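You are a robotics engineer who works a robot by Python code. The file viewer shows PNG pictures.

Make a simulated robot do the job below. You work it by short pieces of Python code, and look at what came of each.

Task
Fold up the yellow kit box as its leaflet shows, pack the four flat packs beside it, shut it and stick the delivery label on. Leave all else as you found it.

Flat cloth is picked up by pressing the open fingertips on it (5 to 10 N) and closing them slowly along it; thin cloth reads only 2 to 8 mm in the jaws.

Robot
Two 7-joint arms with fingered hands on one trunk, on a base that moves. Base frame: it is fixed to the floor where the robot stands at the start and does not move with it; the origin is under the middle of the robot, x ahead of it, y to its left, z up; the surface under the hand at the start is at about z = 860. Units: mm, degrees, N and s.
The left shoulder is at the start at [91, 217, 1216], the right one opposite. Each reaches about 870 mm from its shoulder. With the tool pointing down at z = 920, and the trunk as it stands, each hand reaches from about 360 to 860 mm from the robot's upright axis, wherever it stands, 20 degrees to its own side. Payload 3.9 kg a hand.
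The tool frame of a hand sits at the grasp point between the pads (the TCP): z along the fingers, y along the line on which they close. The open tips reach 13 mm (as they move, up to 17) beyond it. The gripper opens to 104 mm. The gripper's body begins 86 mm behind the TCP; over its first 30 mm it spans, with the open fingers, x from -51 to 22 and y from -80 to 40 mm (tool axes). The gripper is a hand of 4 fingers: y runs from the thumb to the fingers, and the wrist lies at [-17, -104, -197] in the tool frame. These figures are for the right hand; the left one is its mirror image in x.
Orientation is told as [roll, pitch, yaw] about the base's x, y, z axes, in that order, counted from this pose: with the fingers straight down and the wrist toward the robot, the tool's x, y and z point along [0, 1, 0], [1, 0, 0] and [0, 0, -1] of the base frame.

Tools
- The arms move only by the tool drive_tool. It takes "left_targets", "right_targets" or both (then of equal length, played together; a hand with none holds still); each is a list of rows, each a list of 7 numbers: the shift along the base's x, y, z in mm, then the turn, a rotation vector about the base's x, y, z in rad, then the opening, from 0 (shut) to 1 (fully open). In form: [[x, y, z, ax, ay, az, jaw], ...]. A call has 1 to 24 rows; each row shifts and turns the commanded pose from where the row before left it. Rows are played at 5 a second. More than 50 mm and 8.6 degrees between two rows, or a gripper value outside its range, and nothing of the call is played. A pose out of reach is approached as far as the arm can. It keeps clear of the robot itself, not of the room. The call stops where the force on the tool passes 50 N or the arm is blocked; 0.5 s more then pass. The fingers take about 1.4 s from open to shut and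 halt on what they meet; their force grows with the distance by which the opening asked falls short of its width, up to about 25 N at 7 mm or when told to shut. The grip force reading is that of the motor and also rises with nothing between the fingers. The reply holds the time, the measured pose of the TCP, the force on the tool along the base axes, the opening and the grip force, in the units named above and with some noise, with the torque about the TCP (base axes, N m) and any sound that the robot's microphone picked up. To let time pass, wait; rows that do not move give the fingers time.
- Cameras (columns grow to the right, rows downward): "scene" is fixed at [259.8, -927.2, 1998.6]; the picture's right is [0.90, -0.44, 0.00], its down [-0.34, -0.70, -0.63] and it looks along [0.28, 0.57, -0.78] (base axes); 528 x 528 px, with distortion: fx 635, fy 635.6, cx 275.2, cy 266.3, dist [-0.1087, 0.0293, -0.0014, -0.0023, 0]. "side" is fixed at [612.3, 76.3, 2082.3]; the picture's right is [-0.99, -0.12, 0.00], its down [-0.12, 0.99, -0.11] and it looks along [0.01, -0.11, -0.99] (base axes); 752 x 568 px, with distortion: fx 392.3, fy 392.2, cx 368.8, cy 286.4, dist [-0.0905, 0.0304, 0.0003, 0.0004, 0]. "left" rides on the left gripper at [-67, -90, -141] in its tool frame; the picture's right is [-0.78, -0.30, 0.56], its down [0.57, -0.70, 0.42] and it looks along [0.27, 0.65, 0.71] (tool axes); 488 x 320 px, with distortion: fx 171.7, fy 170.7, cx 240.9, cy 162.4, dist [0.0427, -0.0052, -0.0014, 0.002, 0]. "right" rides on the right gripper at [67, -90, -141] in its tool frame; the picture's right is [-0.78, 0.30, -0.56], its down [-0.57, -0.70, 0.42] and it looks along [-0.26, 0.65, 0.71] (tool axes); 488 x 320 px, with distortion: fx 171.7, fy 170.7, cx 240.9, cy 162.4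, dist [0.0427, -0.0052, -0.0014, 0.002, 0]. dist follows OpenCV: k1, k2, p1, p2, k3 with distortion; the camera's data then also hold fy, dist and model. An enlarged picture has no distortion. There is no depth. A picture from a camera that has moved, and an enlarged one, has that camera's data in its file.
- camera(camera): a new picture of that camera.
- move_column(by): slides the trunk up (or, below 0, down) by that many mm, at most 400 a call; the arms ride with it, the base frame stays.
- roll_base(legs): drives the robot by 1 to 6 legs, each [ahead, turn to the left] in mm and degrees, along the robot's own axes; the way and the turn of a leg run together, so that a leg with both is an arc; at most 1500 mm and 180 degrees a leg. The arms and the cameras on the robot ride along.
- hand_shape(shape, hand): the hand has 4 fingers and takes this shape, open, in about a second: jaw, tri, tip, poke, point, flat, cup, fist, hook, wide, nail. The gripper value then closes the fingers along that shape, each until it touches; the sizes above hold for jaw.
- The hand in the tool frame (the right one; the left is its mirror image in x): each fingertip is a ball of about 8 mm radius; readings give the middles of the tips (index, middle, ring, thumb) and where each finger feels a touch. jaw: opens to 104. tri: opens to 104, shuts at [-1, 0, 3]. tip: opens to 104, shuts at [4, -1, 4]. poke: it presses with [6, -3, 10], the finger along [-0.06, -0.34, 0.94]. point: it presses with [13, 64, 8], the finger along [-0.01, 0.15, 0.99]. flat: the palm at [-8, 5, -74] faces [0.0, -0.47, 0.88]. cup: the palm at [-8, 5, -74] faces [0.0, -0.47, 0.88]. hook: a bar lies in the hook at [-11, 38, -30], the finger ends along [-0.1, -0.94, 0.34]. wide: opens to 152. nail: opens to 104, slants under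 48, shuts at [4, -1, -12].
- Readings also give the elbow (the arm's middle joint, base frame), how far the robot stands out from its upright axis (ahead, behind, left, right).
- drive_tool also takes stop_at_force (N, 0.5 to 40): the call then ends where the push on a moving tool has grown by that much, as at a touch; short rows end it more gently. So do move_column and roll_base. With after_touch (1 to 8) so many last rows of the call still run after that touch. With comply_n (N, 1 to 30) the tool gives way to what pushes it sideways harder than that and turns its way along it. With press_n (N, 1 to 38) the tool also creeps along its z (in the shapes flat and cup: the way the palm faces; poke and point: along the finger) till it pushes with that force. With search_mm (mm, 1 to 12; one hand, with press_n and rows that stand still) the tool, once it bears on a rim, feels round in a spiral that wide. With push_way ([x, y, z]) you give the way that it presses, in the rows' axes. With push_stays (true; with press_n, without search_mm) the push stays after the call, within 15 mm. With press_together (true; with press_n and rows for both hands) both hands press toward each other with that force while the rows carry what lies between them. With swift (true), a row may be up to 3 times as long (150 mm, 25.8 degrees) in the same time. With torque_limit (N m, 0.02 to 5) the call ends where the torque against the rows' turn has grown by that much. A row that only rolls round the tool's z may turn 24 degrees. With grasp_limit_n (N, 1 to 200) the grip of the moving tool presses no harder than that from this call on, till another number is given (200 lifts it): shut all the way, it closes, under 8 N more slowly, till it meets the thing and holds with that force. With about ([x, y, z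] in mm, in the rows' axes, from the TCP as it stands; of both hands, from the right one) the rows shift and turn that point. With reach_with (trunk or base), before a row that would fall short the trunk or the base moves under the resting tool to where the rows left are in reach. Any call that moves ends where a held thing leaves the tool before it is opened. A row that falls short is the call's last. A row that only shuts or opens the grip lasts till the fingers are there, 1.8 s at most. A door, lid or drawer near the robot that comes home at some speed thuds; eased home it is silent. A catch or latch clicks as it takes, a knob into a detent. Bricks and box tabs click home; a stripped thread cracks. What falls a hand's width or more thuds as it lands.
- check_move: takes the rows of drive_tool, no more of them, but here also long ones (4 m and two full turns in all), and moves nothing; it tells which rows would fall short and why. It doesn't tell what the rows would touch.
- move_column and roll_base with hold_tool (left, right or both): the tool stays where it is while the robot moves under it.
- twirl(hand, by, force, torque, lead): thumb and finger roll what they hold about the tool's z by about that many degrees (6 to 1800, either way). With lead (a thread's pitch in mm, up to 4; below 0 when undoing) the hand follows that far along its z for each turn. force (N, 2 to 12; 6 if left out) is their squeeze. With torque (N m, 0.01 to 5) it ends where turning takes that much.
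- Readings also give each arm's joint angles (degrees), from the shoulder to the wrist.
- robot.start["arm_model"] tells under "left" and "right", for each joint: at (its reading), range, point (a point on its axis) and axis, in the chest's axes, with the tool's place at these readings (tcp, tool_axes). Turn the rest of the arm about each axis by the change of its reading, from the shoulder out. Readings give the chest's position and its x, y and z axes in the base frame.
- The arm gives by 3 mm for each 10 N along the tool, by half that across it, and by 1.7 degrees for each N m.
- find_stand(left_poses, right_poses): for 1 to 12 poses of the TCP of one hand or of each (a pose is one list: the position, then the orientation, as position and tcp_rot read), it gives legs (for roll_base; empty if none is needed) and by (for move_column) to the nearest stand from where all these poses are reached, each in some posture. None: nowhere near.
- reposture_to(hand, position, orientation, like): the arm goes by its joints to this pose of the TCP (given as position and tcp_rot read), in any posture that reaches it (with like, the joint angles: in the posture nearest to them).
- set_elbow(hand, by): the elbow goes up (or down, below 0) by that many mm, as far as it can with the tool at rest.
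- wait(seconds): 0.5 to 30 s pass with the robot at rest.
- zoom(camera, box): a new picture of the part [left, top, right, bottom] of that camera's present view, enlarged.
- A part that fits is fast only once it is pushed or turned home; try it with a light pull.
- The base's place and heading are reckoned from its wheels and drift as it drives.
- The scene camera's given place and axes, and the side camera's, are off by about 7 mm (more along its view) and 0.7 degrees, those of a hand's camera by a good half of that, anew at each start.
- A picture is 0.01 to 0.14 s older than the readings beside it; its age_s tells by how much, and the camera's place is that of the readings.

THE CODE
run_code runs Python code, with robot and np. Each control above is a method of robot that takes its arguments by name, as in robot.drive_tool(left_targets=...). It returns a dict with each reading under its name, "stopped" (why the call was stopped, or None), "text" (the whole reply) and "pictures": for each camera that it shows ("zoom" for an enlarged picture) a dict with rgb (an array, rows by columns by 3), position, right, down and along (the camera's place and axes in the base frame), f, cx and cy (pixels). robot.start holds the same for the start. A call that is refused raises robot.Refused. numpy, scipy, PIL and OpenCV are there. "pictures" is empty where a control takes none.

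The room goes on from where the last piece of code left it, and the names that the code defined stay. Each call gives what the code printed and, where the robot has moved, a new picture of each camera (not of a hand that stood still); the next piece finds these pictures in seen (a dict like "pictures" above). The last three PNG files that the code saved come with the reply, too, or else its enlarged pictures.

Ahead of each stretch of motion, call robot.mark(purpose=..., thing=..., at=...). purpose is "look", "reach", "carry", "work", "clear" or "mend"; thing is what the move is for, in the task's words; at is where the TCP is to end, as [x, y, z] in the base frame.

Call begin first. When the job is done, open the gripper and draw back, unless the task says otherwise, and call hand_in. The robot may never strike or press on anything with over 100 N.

Request:
begin()

```text
The code runs in /workdir/runs/start0.
t: 0.0
left_position: [597.8, 95.2, 1138.6]
left_tcp_rot: [-0.1, 0.0, 0.0]
left_contact_force: [0.2, 0.1, -0.2]
left_torque: [-0.03, 0.0, -0.01]
left_finger_gap: 103.8
left_grasp_force: 0.1
left_shape: jaw
left_fingertips: [[-12.4, 58.5, 2.6], [10.9, 59.7, 4.3], [34.6, 60.4, 0.1], [0.3, -59.9, 1.1]]
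left_joint angles: [88.4, 63.3, -62.2, 95.0, -106.4, 80.2, -128.0]
left_elbow: [309.1, 393.9, 1280.5]
right_position: [488.1, -359.7, 1074.0]
right_tcp_rot: [0.0, -0.1, 0.0]
right_contact_force: [-0.8, 0.5, -0.3]
right_torque: [0.0, 0.02, 0.04]
right_finger_gap: 103.5
right_grasp_force: 0.0
right_shape: jaw
right_fingertips: [[11.8, 59.4, 2.6], [-11.5, 60.0, 3.4], [-34.6, 59.5, 0.5], [-0.4, -59.9, 0.7]]
right_joint angles: [9.7, 49.9, 15.7, 132.8, 51.0, -101.8, 25.7]
right_elbow: [141.9, -447.9, 1025.8]
trunk travel left (down, up): [-650.0, 290.0]
robot x, y, heading: [-1.0, 2.4, -0.1]
stands out: [676.0, 235.0, 465.0, 526.0]
chest position: [0.0, -1.0, 1197.1]
chest axes: [[1.0, 0.0, -0.0002], [0.0, 1.0, 0.0001], [0.0002, -0.0001, 1.0]]
at 0 s; pictures: scene, right, left, side
```

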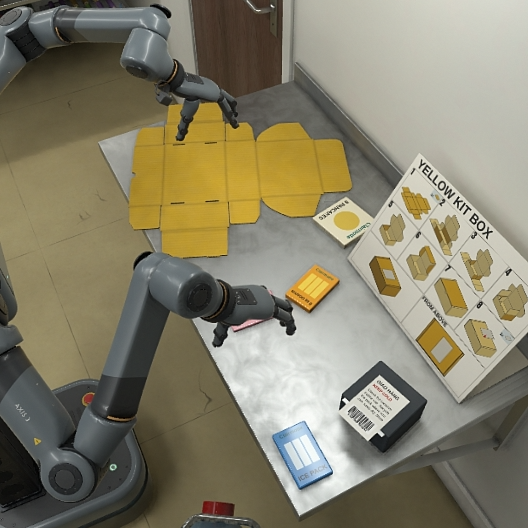

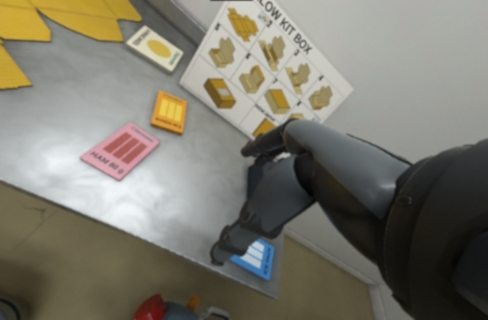

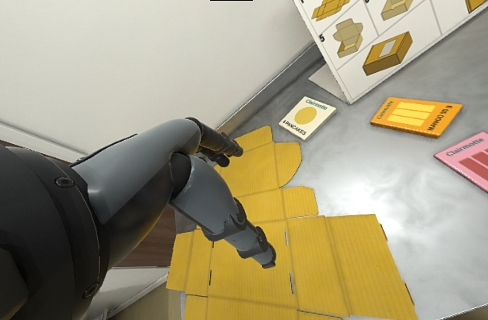

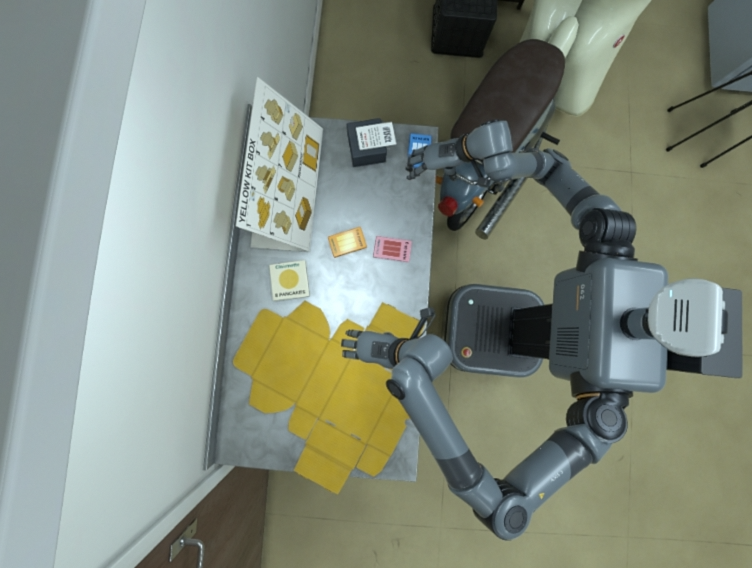

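```python
from PIL import Image
import cv2, json
def sv(p,name,scale=1):
    im=Image.fromarray(np.asarray(p['rgb']).astype(np.uint8))
    if scale!=1: im=im.resize((int(im.width*scale),int(im.height*scale)),Image.LANCZOS)
    im.save(name)
z=robot.zoom(camera='scene',box=[340,140,528,410])
print(z.keys()); p=z['pictures']['zoom']; print({k:(v if k!='rgb' else v.shape) for k,v in p.items()})
sv(p,'leaf.png')
z=robot.zoom(camera='scene',box=[100,80,380,290]); sv(z['pictures']['zoom'],'box.png')
z=robot.zoom(camera='side',box=[210,280,440,510]); sv(z['pictures']['zoom'],'box2.png')
print(robot.start.keys())
print(robot.start['arm_model'])
```

```text
dict_keys(['stopped', 'text', '1.91 times; it has an f, cx and cy of its own', 'pictures'])
{'position': array([ 259.8, -927.2, 1998.6]), 'right': array([ 0.899 , -0.4379,  0.    ]), 'down': array([-0.3402, -0.6983, -0.6298]), 'along': array([ 0.2758,  0.5662, -0.7768]), 'f': 1213.3, 'cx': -19.1, 'cy': 246.2, 'age_s': 0.125, 'rgb': (528, 528, 3)}
dict_keys(['stopped', 'text', 't', 'left_position', 'left_tcp_rot', 'left_contact_force', 'left_torque', 'left_finger_gap', 'left_grasp_force', 'left_shape', 'left_fingertips', 'left_joint angles', 'left_elbow', 'right_position', 'right_tcp_rot', 'right_contact_force', 'right_torque', 'right_finger_gap', 'right_grasp_force', 'right_shape', 'right_fingertips', 'right_joint angles', 'right_elbow', 'trunk travel left (down, up)', 'robot x, y, heading', 'stands out', 'chest position', 'chest axes', 'pictures', 'arm_model'])
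{'left': {'at': [88.43, 63.29, -62.23, 94.96, -106.35, 80.19, -128.05], 'range': [[-66.0, 170.0], [-23.0, 147.0], [-147.0, 147.0], [2.0, 144.0], [-164.0, 164.0], [-115.0, 115.0], [-172.0, 172.0]], 'point': [[69.8, 153.6, 0.1], [90.3, 217.2, 19.2], [150.4, 277.4, 36.1], [310.1, 396.5, 82.9], [396.4, 330.6, 114.3], [493.9, 112.9, 138.3], [527.0, 112.9, 94.4]], 'axis': [[0.0001, -0.9554, -0.2955], [0.0272, -0.2954, 0.955], [-0.693, -0.6941, -0.1949], [0.3116, -0.0446, -0.9492], [-0.5877, 0.7759, -0.2294], [0.6287, 0.6164, 0.4741], [-0.6019, -0.0002, 0.7986]], 'slides': [False, False, False, False, False, False, False], 'tcp': [598.4, 96.1, -58.2], 'tool_axes': [[-0.0002, 1.0, 0.0], [1.0, 0.0002, 0.0001], [0.0001, 0.0, -1.0]]}, 'right': {'at': [9.68, 49.9, 15.69, 132.84, 51.01, -101.78, 25.71], 'range': [[-66.0, 170.0], [-23.0, 147.0], [-147.0, 147.0], [2.0, 144.0], [-164.0, 164.0], [-115.0, 115.0], [-172.0, 172.0]], 'point': [[69.8, -153.5, 0.1], [73.2, -222.9, 0.4], [85.5, -288.9, -54.5], [141.7, -446.8, -171.9], [227.0, -419.7, -102.7], [383.1, -376.8, 74.2], [416.2, -376.8, 30.3]], 'axis': [[-0.0001, -0.9553, 0.2956], [-0.9857, -0.0497, -0.1609], [0.1417, -0.7614, -0.6327], [-0.3543, -0.6358, 0.6858], [0.5814, 0.4246, 0.694], [0.3464, -0.901, 0.2611], [0.602, 0.0, -0.7985]], 'slides': [False, False, False, False, False, False, False], 'tcp': [487.5, -360.0, -122.3], 'tool_axes': [[0.0, 1.0, 0.0], [1.0, 0.0, 0.0002], [0.0002, 0.0, -1.0]]}}
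at 0 s; pictures: leaf.png, box.png, box2.png
```

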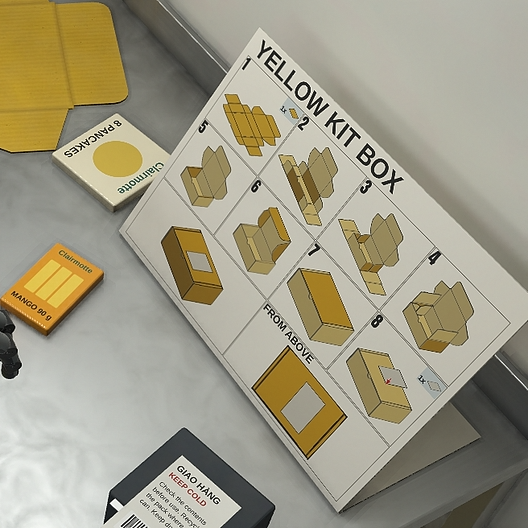

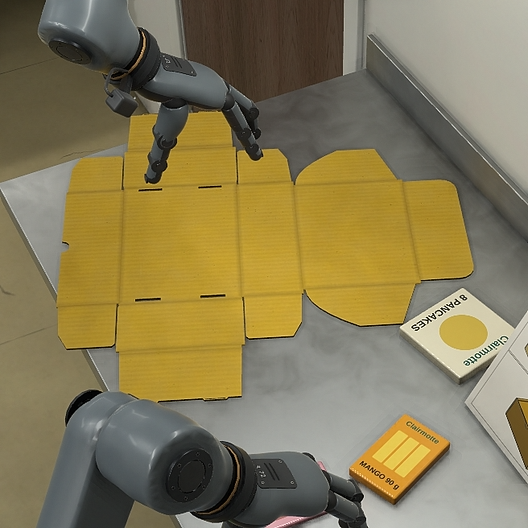

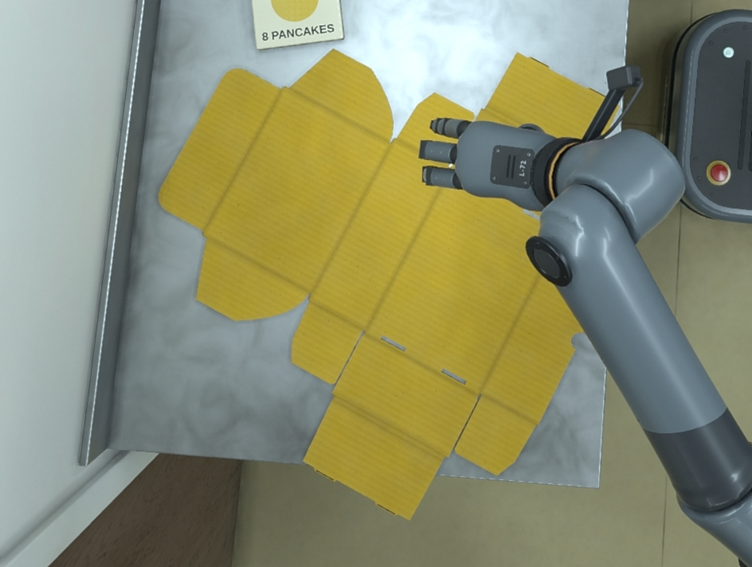

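```python
def zoom(cam,box):
    return robot.zoom(camera=cam,box=list(box))['pictures']['zoom']
# mosaic of scene camera at 6x
S=robot.start['pictures']
def ray(p,u,v):
    d=np.array(p['along'])+np.array(p['right'])*(u-p['cx'])/p['f']+np.array(p['down'])*(v-p['cy'])/p.get('fy',p['f'])
    return d/np.linalg.norm(d)
print({k:(v if k!='rgb' else v.shape) for k,v in S['scene'].items()})
a=zoom('scene',[385,170,475,260]); b=zoom('scene',[360,215,450,305]); c=zoom('scene',[440,240,528,330])
for i,p in enumerate([a,b,c]): sv(p,f'l{i}.png',1.6)
```

```text
{'position': array([ 259.8, -927.2, 1998.6]), 'right': array([ 0.899 , -0.4379,  0.    ]), 'down': array([-0.3402, -0.6983, -0.6298]), 'along': array([ 0.2758,  0.5662, -0.7768]), 'f': 635.0, 'cx': 275.2, 'cy': 266.3, 'fy': 635.6, 'dist': array([-0.1087,  0.0293, -0.0014, -0.0023,  0.    ]), 'model': 'radial', 'age_s': 0.125, 'rgb': (528, 528, 3)}
at 0 s; pictures: l0.png, l1.png, l2.png
```

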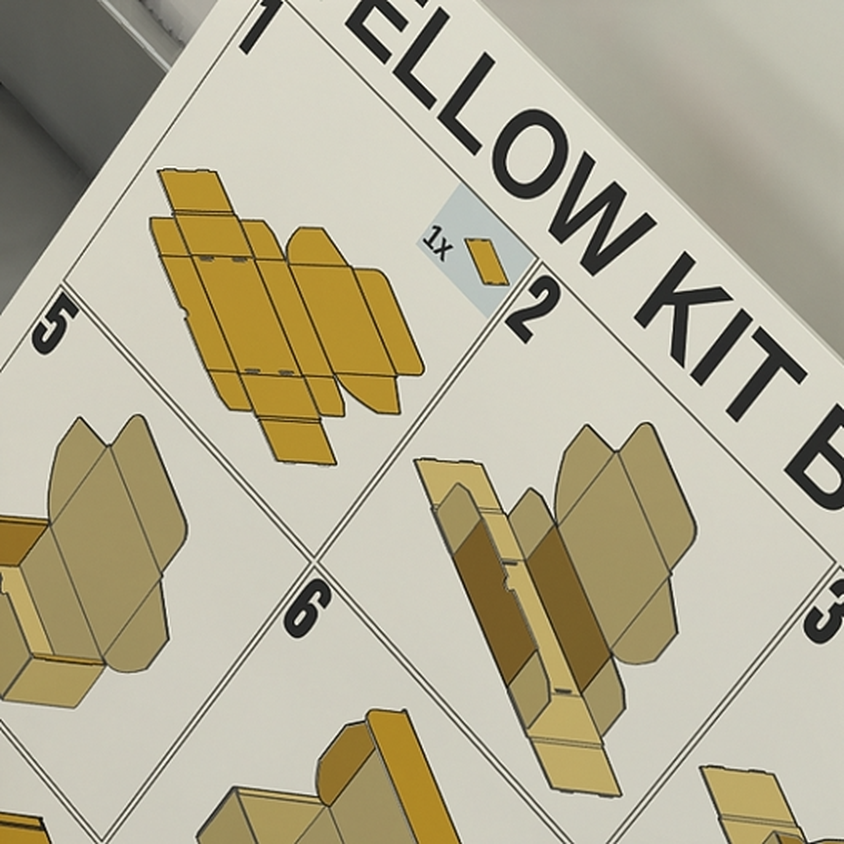

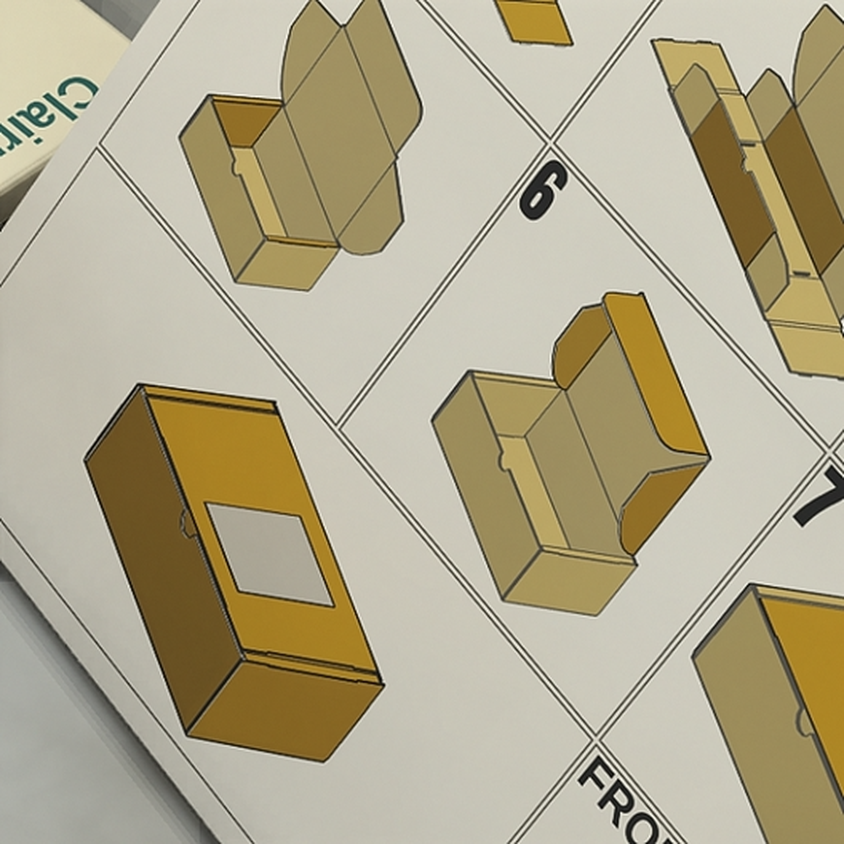

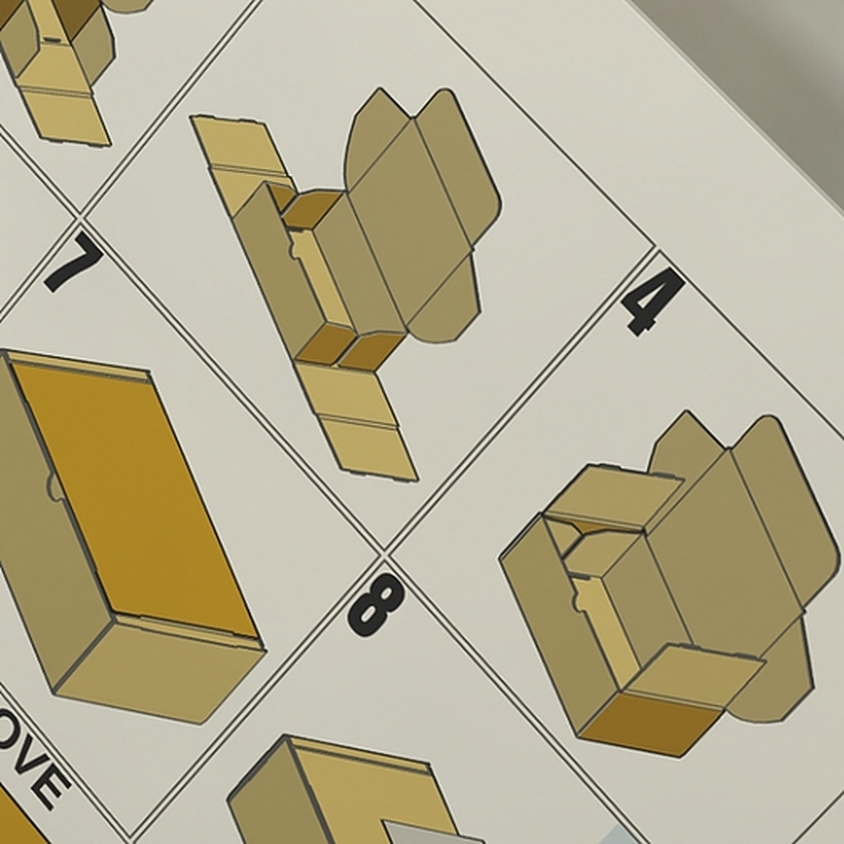

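```python
def proj(p,P):
    P=np.asarray(P,float); d=P-np.array(p['position'])
    x=d@np.array(p['right']); y=d@np.array(p['down']); z=d@np.array(p['along'])
    x=x/z;y=y/z
    if 'dist' in p and p['dist'] is not None:
        k1,k2,p1,p2,k3=p['dist']; r2=x*x+y*y; k=1+k1*r2+k2*r2*r2+k3*r2**3
        x,y=x*k+2*p1*x*y+p2*(r2+2*x*x), y*k+p1*(r2+2*y*y)+2*p2*x*y
    return np.stack([x*p['f']+p['cx'],y*p.get('fy',p['f'])+p['cy']],-1)
def ray(p,u,v):
    x=(u-p['cx'])/p['f']; y=(v-p['cy'])/p.get('fy',p['f'])
    if 'dist' in p and p['dist'] is not None:
        K=np.array([[p['f'],0,p['cx']],[0,p.get('fy',p['f']),p['cy']],[0,0,1]])
        x,y=cv2.undistortPointsIter(np.array([[[u,v]]],float),K,np.array(p['dist']),None,None,(3,50,1e-9)).ravel() if hasattr(cv2,'undistortPointsIter') else cv2.undistortPoints(np.array([[[u,v]]],float),K,np.array(p['dist'])).ravel()
    d=np.array(p['along'])+np.array(p['right'])*x+np.array(p['down'])*y
    return d/np.linalg.norm(d)
def onz(p,u,v,z):
    d=ray(p,u,v); o=np.array(p['position']); return o+d*(z-o[2])/d[2]
def tri(obs):
    A=np.zeros((3,3));b=np.zeros(3)
    for p,u,v in obs:
        d=ray(p,u,v);M=np.eye(3)-np.outer(d,d);A+=M;b+=M@np.array(p['position'])
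    X=np.linalg.solve(A,b)
    return X,[float(np.linalg.norm(np.cross(X-np.array(p['position']),ray(p,u,v)))) for p,u,v in obs]
def ortho(ps,O,ex,ey,w,h,s):
    # image plane: pixel (i,j)-> O+ex*i/s+ey*j/s
    I,J=np.meshgrid(np.arange(int(w*s)),np.arange(int(h*s)))
    P=np.array(O)[None,None]+I[...,None]*np.array(ex)/s+J[...,None]*np.array(ey)/s
    out=np.zeros(P.shape,np.uint8)
    for p in ps:
        uv=proj(p,P).astype(np.float32)
        im=np.asarray(p['rgb']).astype(np.uint8)
        r=cv2.remap(im,uv[...,0],uv[...,1],cv2.INTER_CUBIC)
        m=(uv[...,0]>1)&(uv[...,1]>1)&(uv[...,0]<im.shape[1]-2)&(uv[...,1]<im.shape[0]-2)&(((P-np.array(p['position']))@np.array(p['along']))>0)
        out[m]=r[m]
    return out
def tiles(cam,x0,y0,x1,y1,sz):
    ps=[]
    for y in np.arange(y0,y1,sz*0.9):
        for x in np.arange(x0,x1,sz*0.9):
            H,W=S[cam]['rgb'].shape[:2]
            szx=sz*W/H
            xx=min(x,W-szx);yy=min(y,H-sz)
            ps.append(zoom(cam,[int(xx),int(yy),int(xx+szx),int(yy+sz)]))
    return ps
# leaflet corners
sc=S['scene'];sd=S['side']
c1=tri([(sc,419,153),(sd,237,226)]);c2=tri([(sc,348,257),(sd,308,251)]);c3=tri([(sc,461,402),(sd,323,127)])
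print(c1,c2,c3)
ps=tiles('scene',345,145,500,390,90)
ex=c3[0]-c2[0];ex/=np.linalg.norm(ex); ey=c2[0]-c1[0]; ey-=ex*(ey@ex); h=np.linalg.norm(ey); ey/=h
w=np.linalg.norm(c3[0]-c2[0]);print(w,h)
o=ortho(ps,c1[0]-5*ex-5*ey,ex,ey,w+10,h+10,3.5);Image.fromarray(o).save('leaf.png')
```

```text
(array([ 976.72194443, -144.34424765, 1120.51756739]), [1.082485412493112, 1.0824854124927503]) (array([ 831.34093533, -147.34721113,  860.31150657]), [1.9191717435355173, 1.919171743535615]) (array([ 843.80805021, -572.90098699,  860.21544081]), [1.0415211523467671, 1.041521152346486])
425.73636717065705 298.0778709108519
at 0 s; pictures: leaf.png
```

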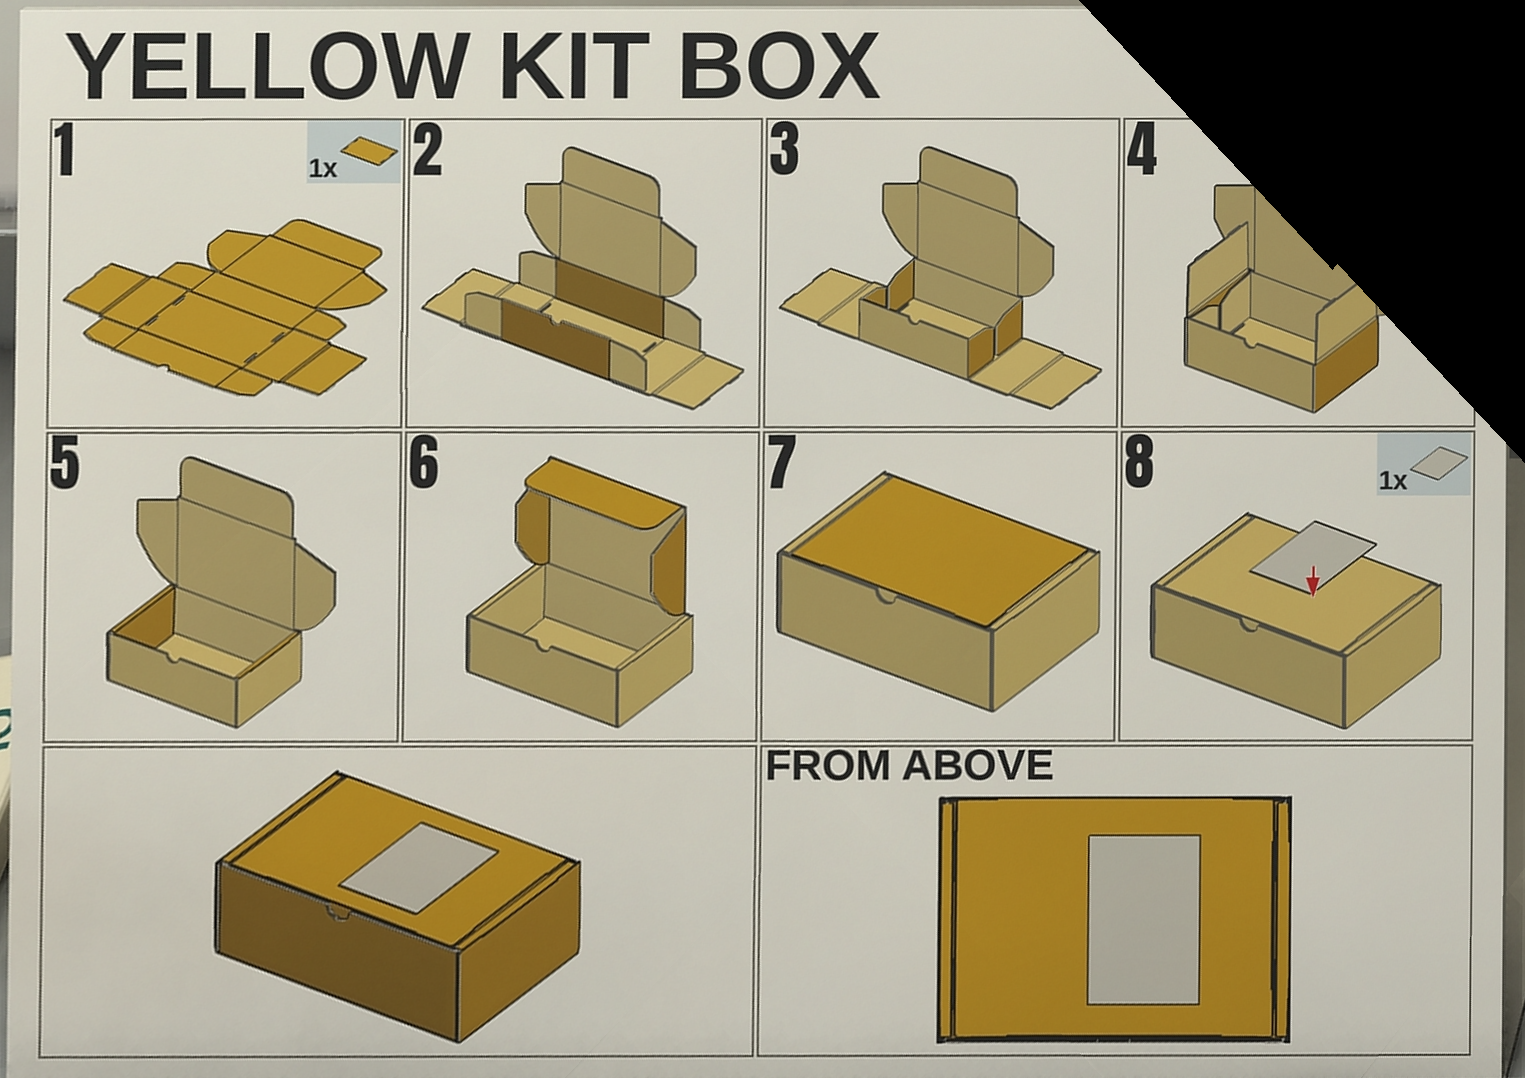

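```python
from PIL import ImageDraw
T_sc=tiles('scene',95,85,400,300,90)
T_sd=tiles('side',200,110,430,500,95)
def top(ps,x0,x1,y0,y1,z,s,name,grid=50):
    # picture: up = +x, left = +y
    o=ortho(ps,[x1,y1,z],[0,-1,0],[-1,0,0],y1-y0,x1-x0,s)
    im=Image.fromarray(o);d=ImageDraw.Draw(im)
    if grid:
        for x in np.arange(np.ceil(x0/grid)*grid,x1,grid):
            d.text((2,(x1-x)*s),str(int(x)),fill=(255,0,0))
            for y in np.arange(np.ceil(y0/grid)*grid,y1,grid):
                u,v=(y1-y)*s,(x1-x)*s; d.line([u-3,v,u+3,v],fill=(255,0,0));d.line([u,v-3,u,v+3],fill=(255,0,0))
        for y in np.arange(np.ceil(y0/grid)*grid,y1,grid): d.text(((y1-y)*s,2),str(int(y)),fill=(255,0,0))
    im.save(name);return o
o1=top(T_sc,380,1100,-150,620,862,1.8,'t1.png')
o2=top(T_sd,380,1100,-150,620,862,1.8,'t2.png')
o3=top(T_sd,380,1100,-650,120,870,1.8,'t3.png')
```

```text
at 0 s; pictures: t1.png, t2.png, t3.png
```

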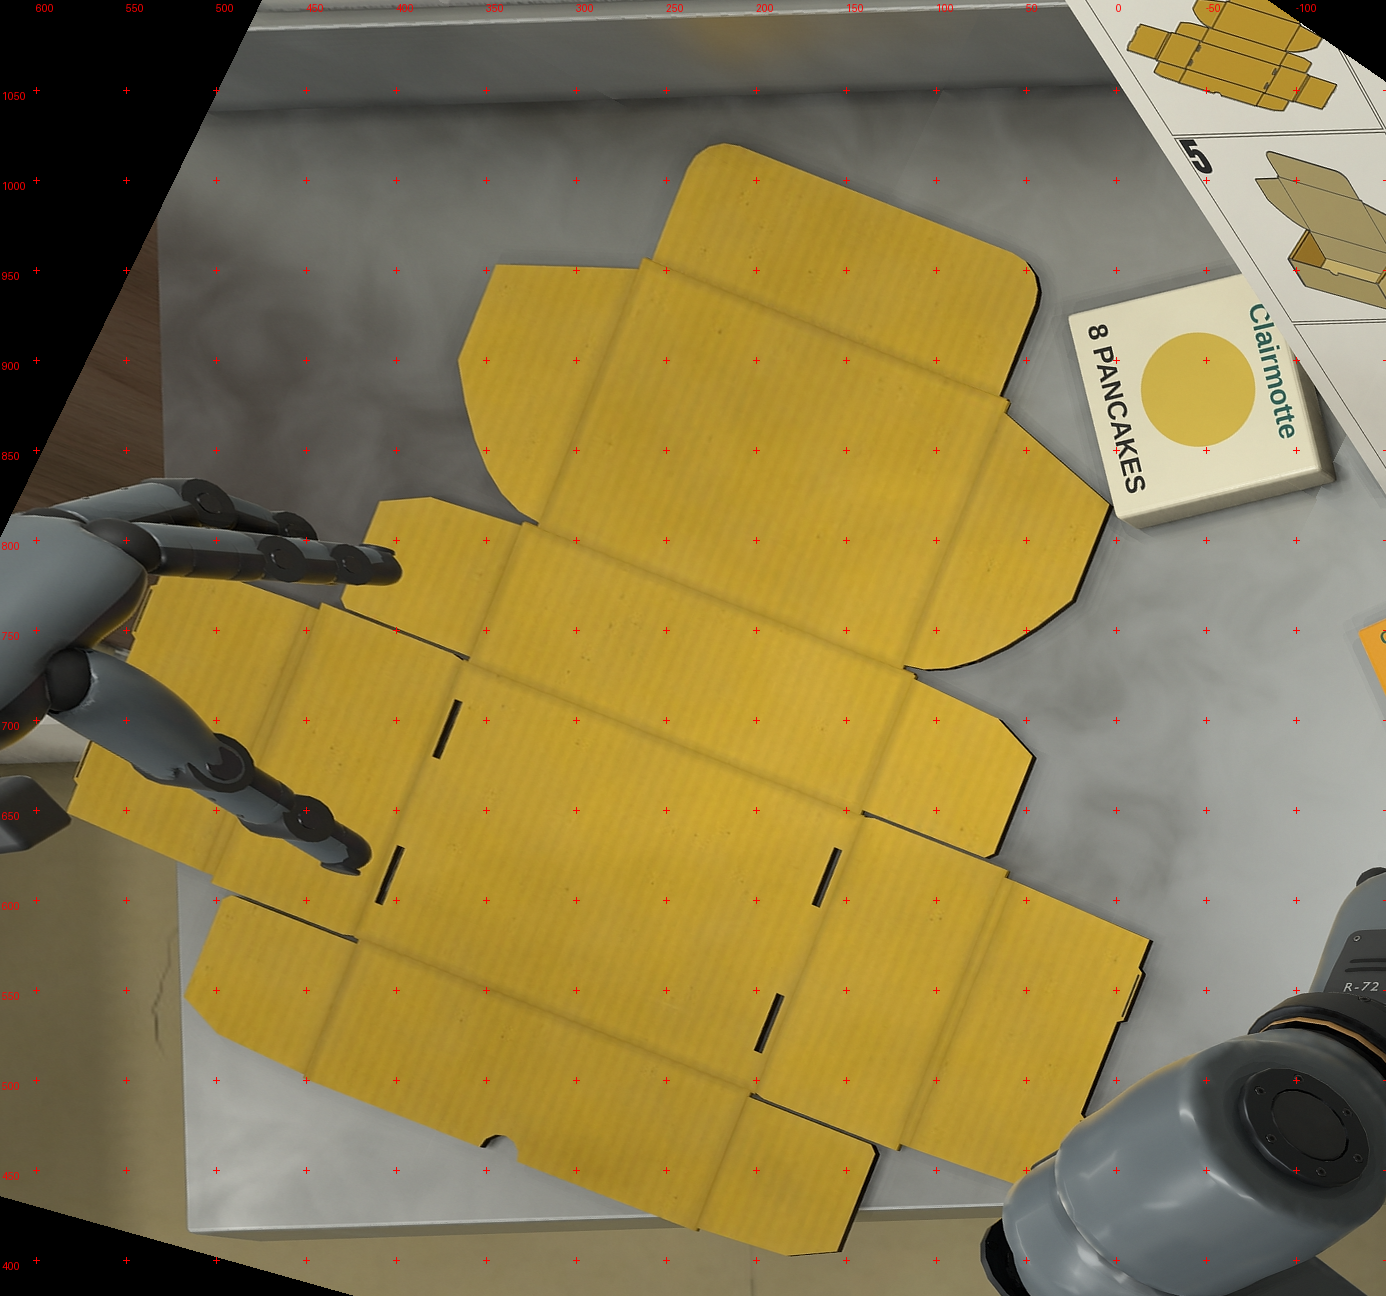

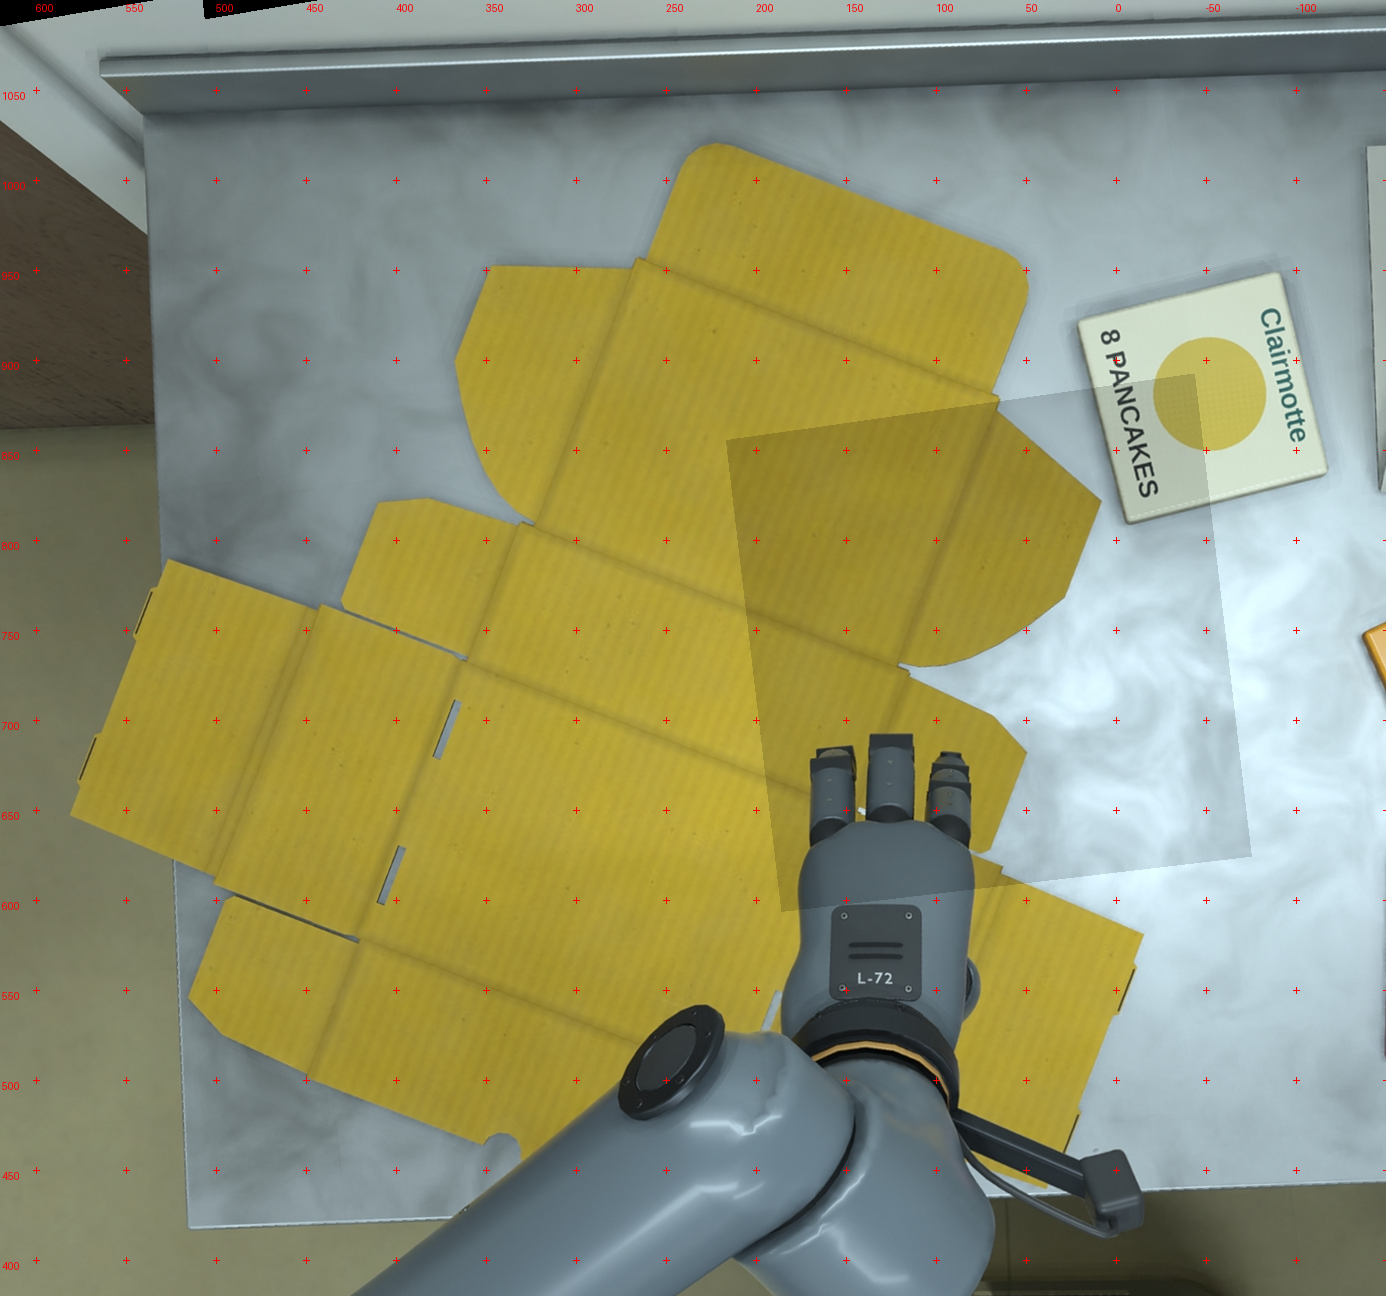

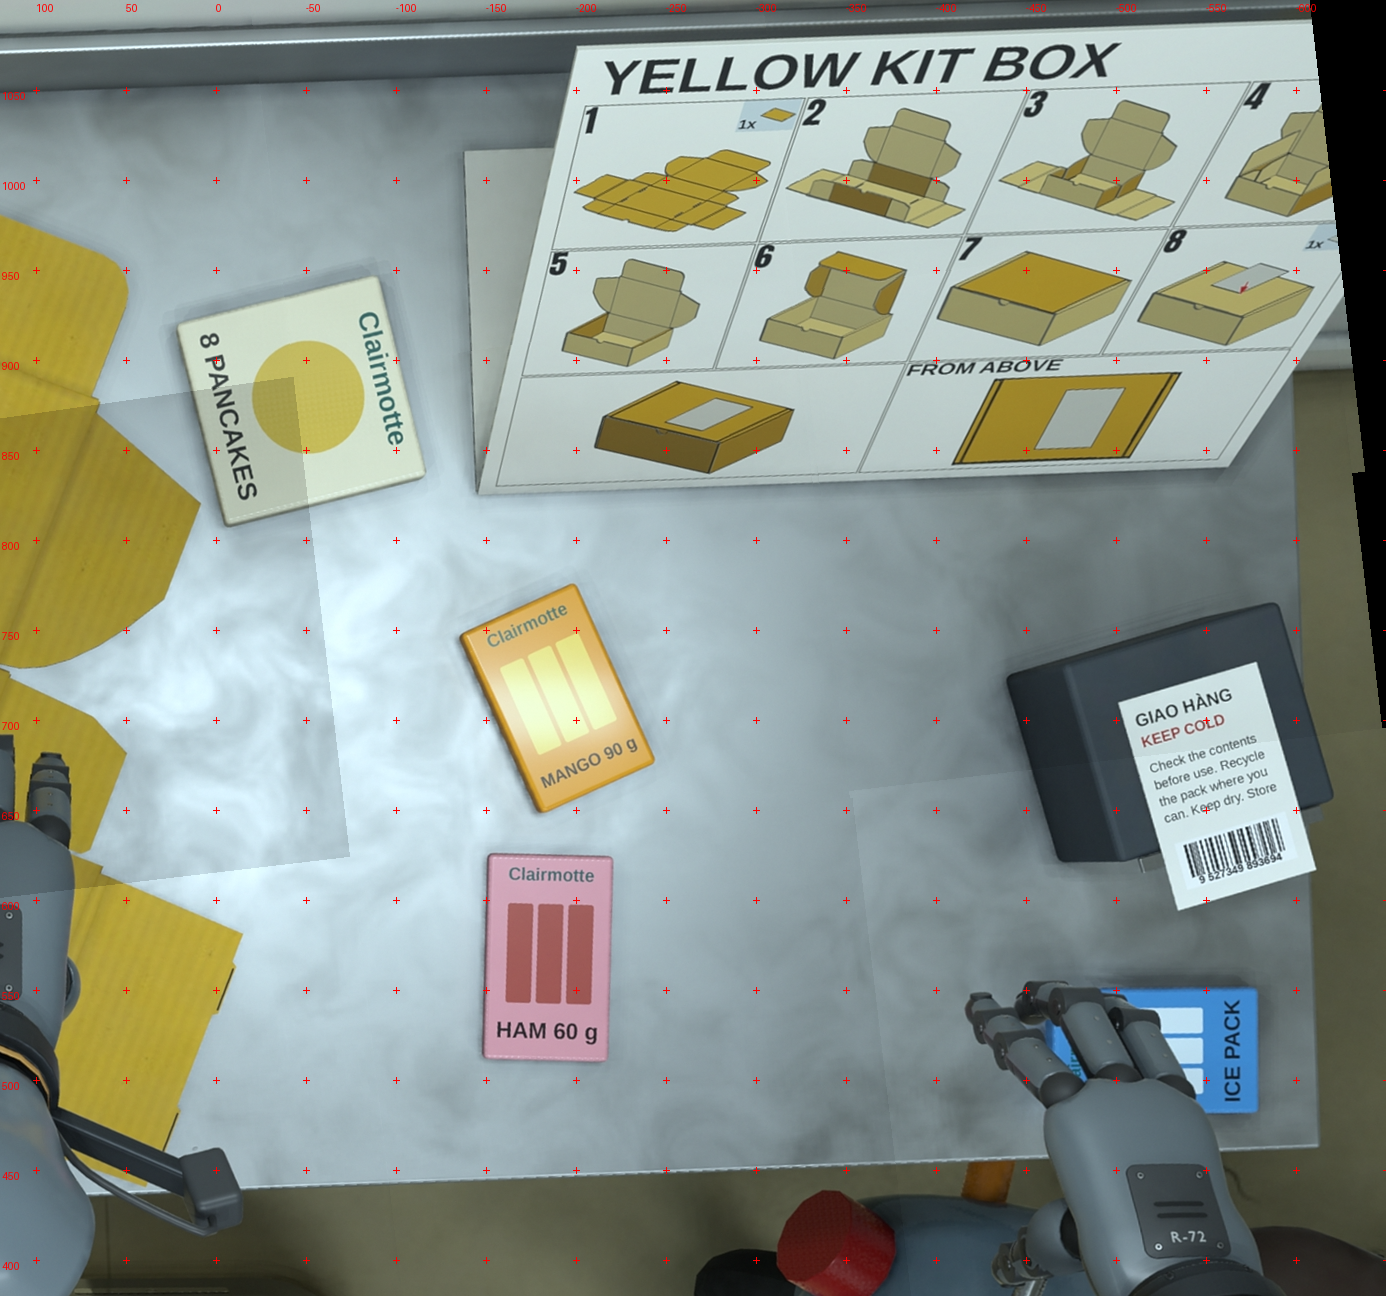

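```python
def btop(ps,C,yaw,u0,u1,v0,v1,z,s,name,grid=20):
    a=np.radians(yaw);U=np.array([np.cos(a),np.sin(a),0]);V=np.array([-np.sin(a),np.cos(a),0])
    O=np.array([C[0],C[1],z])+U*u1+V*v1
    o=ortho(ps,O,-V,-U,v1-v0,u1-u0,s)
    im=Image.fromarray(o);d=ImageDraw.Draw(im)
    if grid:
        for x in np.arange(np.ceil(u0/grid)*grid,u1,grid):
            d.text((2,(u1-x)*s-5),str(int(x)),fill=(255,0,0))
            for y in np.arange(np.ceil(v0/grid)*grid,v1,grid):
                u,v=(v1-y)*s,(u1-x)*s; d.line([u-2,v,u+2,v],fill=(255,0,0));d.line([u,v-2,u,v+2],fill=(255,0,0))
        for y in np.arange(np.ceil(v0/grid)*grid,v1,grid): d.text(((v1-y)*s-6,2),str(int(y)),fill=(255,0,0))
    im.save(name);return o
btop(T_sc,[612.6,281],-21.3,-200,440,-320,320,863,2,'t1.png')
sv(zoom('scene',[330,350,440,460]),'t2.png',1.5)
sv(zoom('side',[335,105,445,185]),'t3.png',1.3)
```

```text
at 0 s; pictures: t1.png, t2.png, t3.png
```

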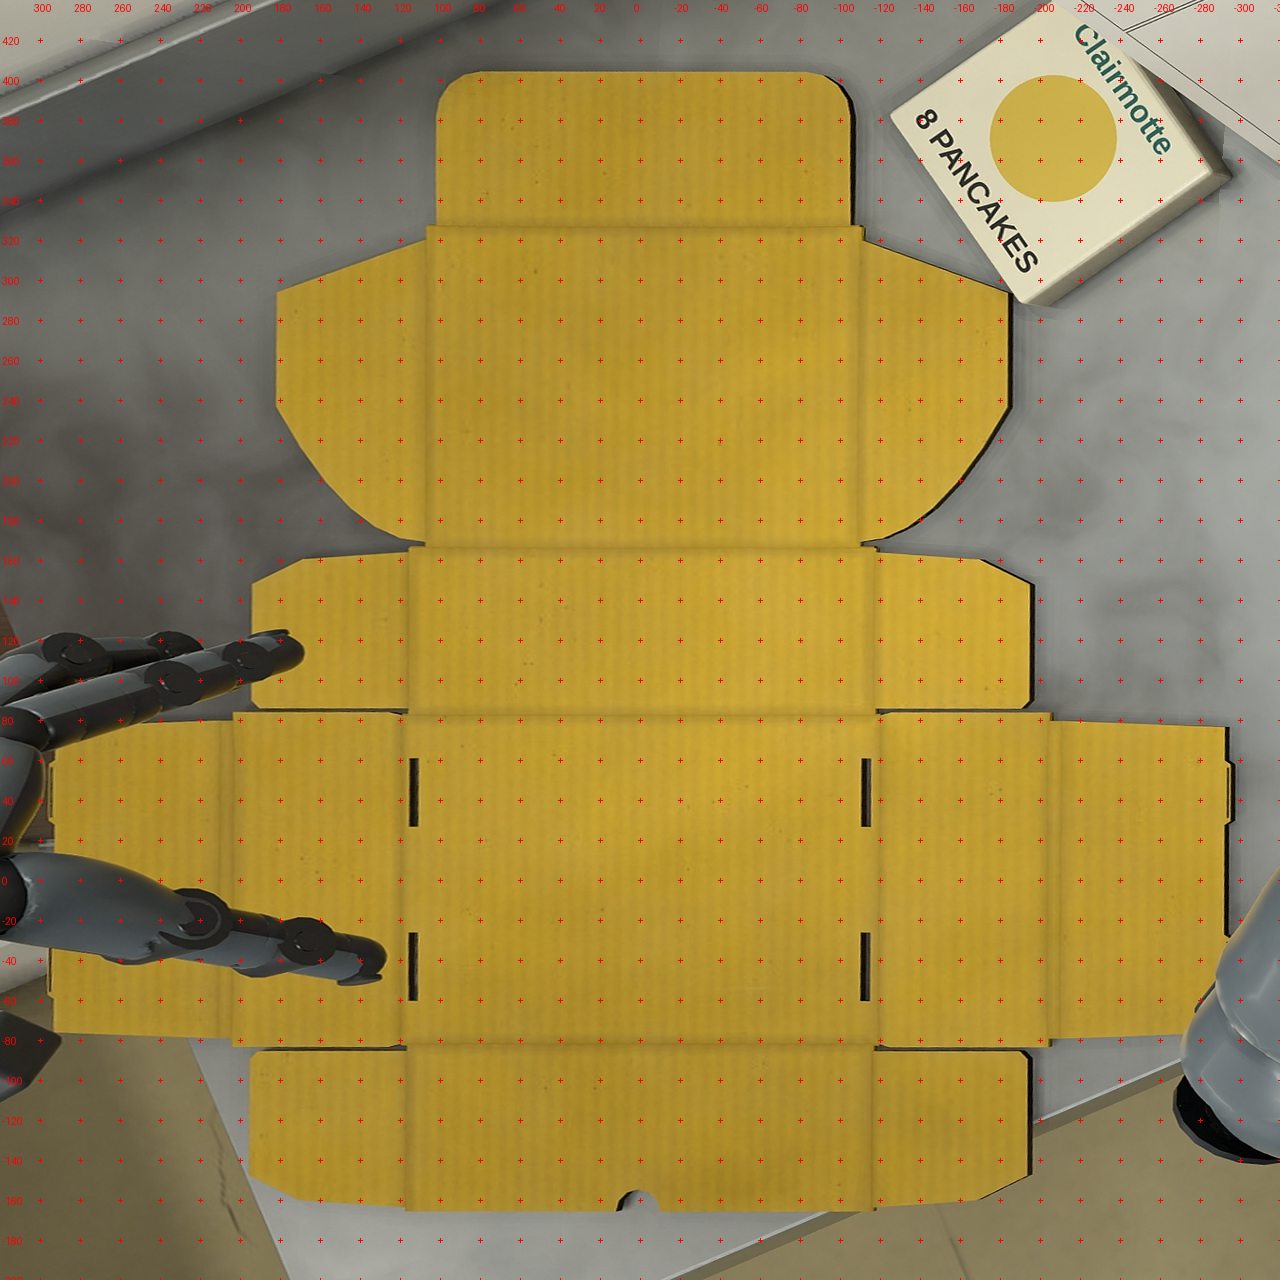

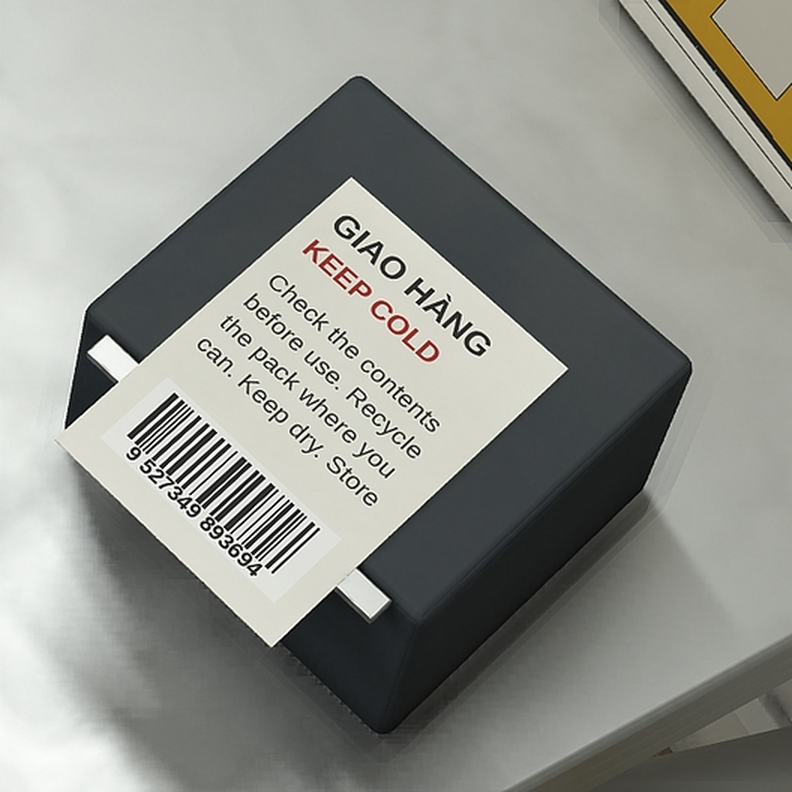

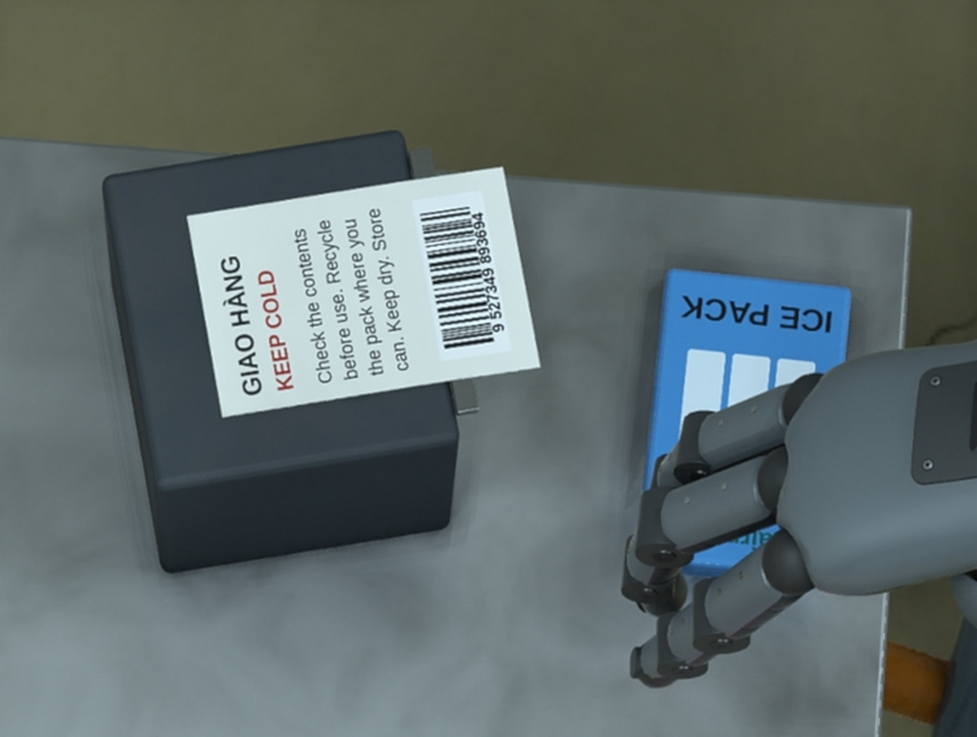

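```python
sv(zoom('left',[270,190,430,300]),'t1.png',2)
sv(zoom('right',[0,0,150,100]),'t2.png',2)
sv(zoom('scene',[160,70,250,160]),'t3.png',1.7)
```

```text
at 0 s; pictures: t1.png, t2.png, t3.png
```

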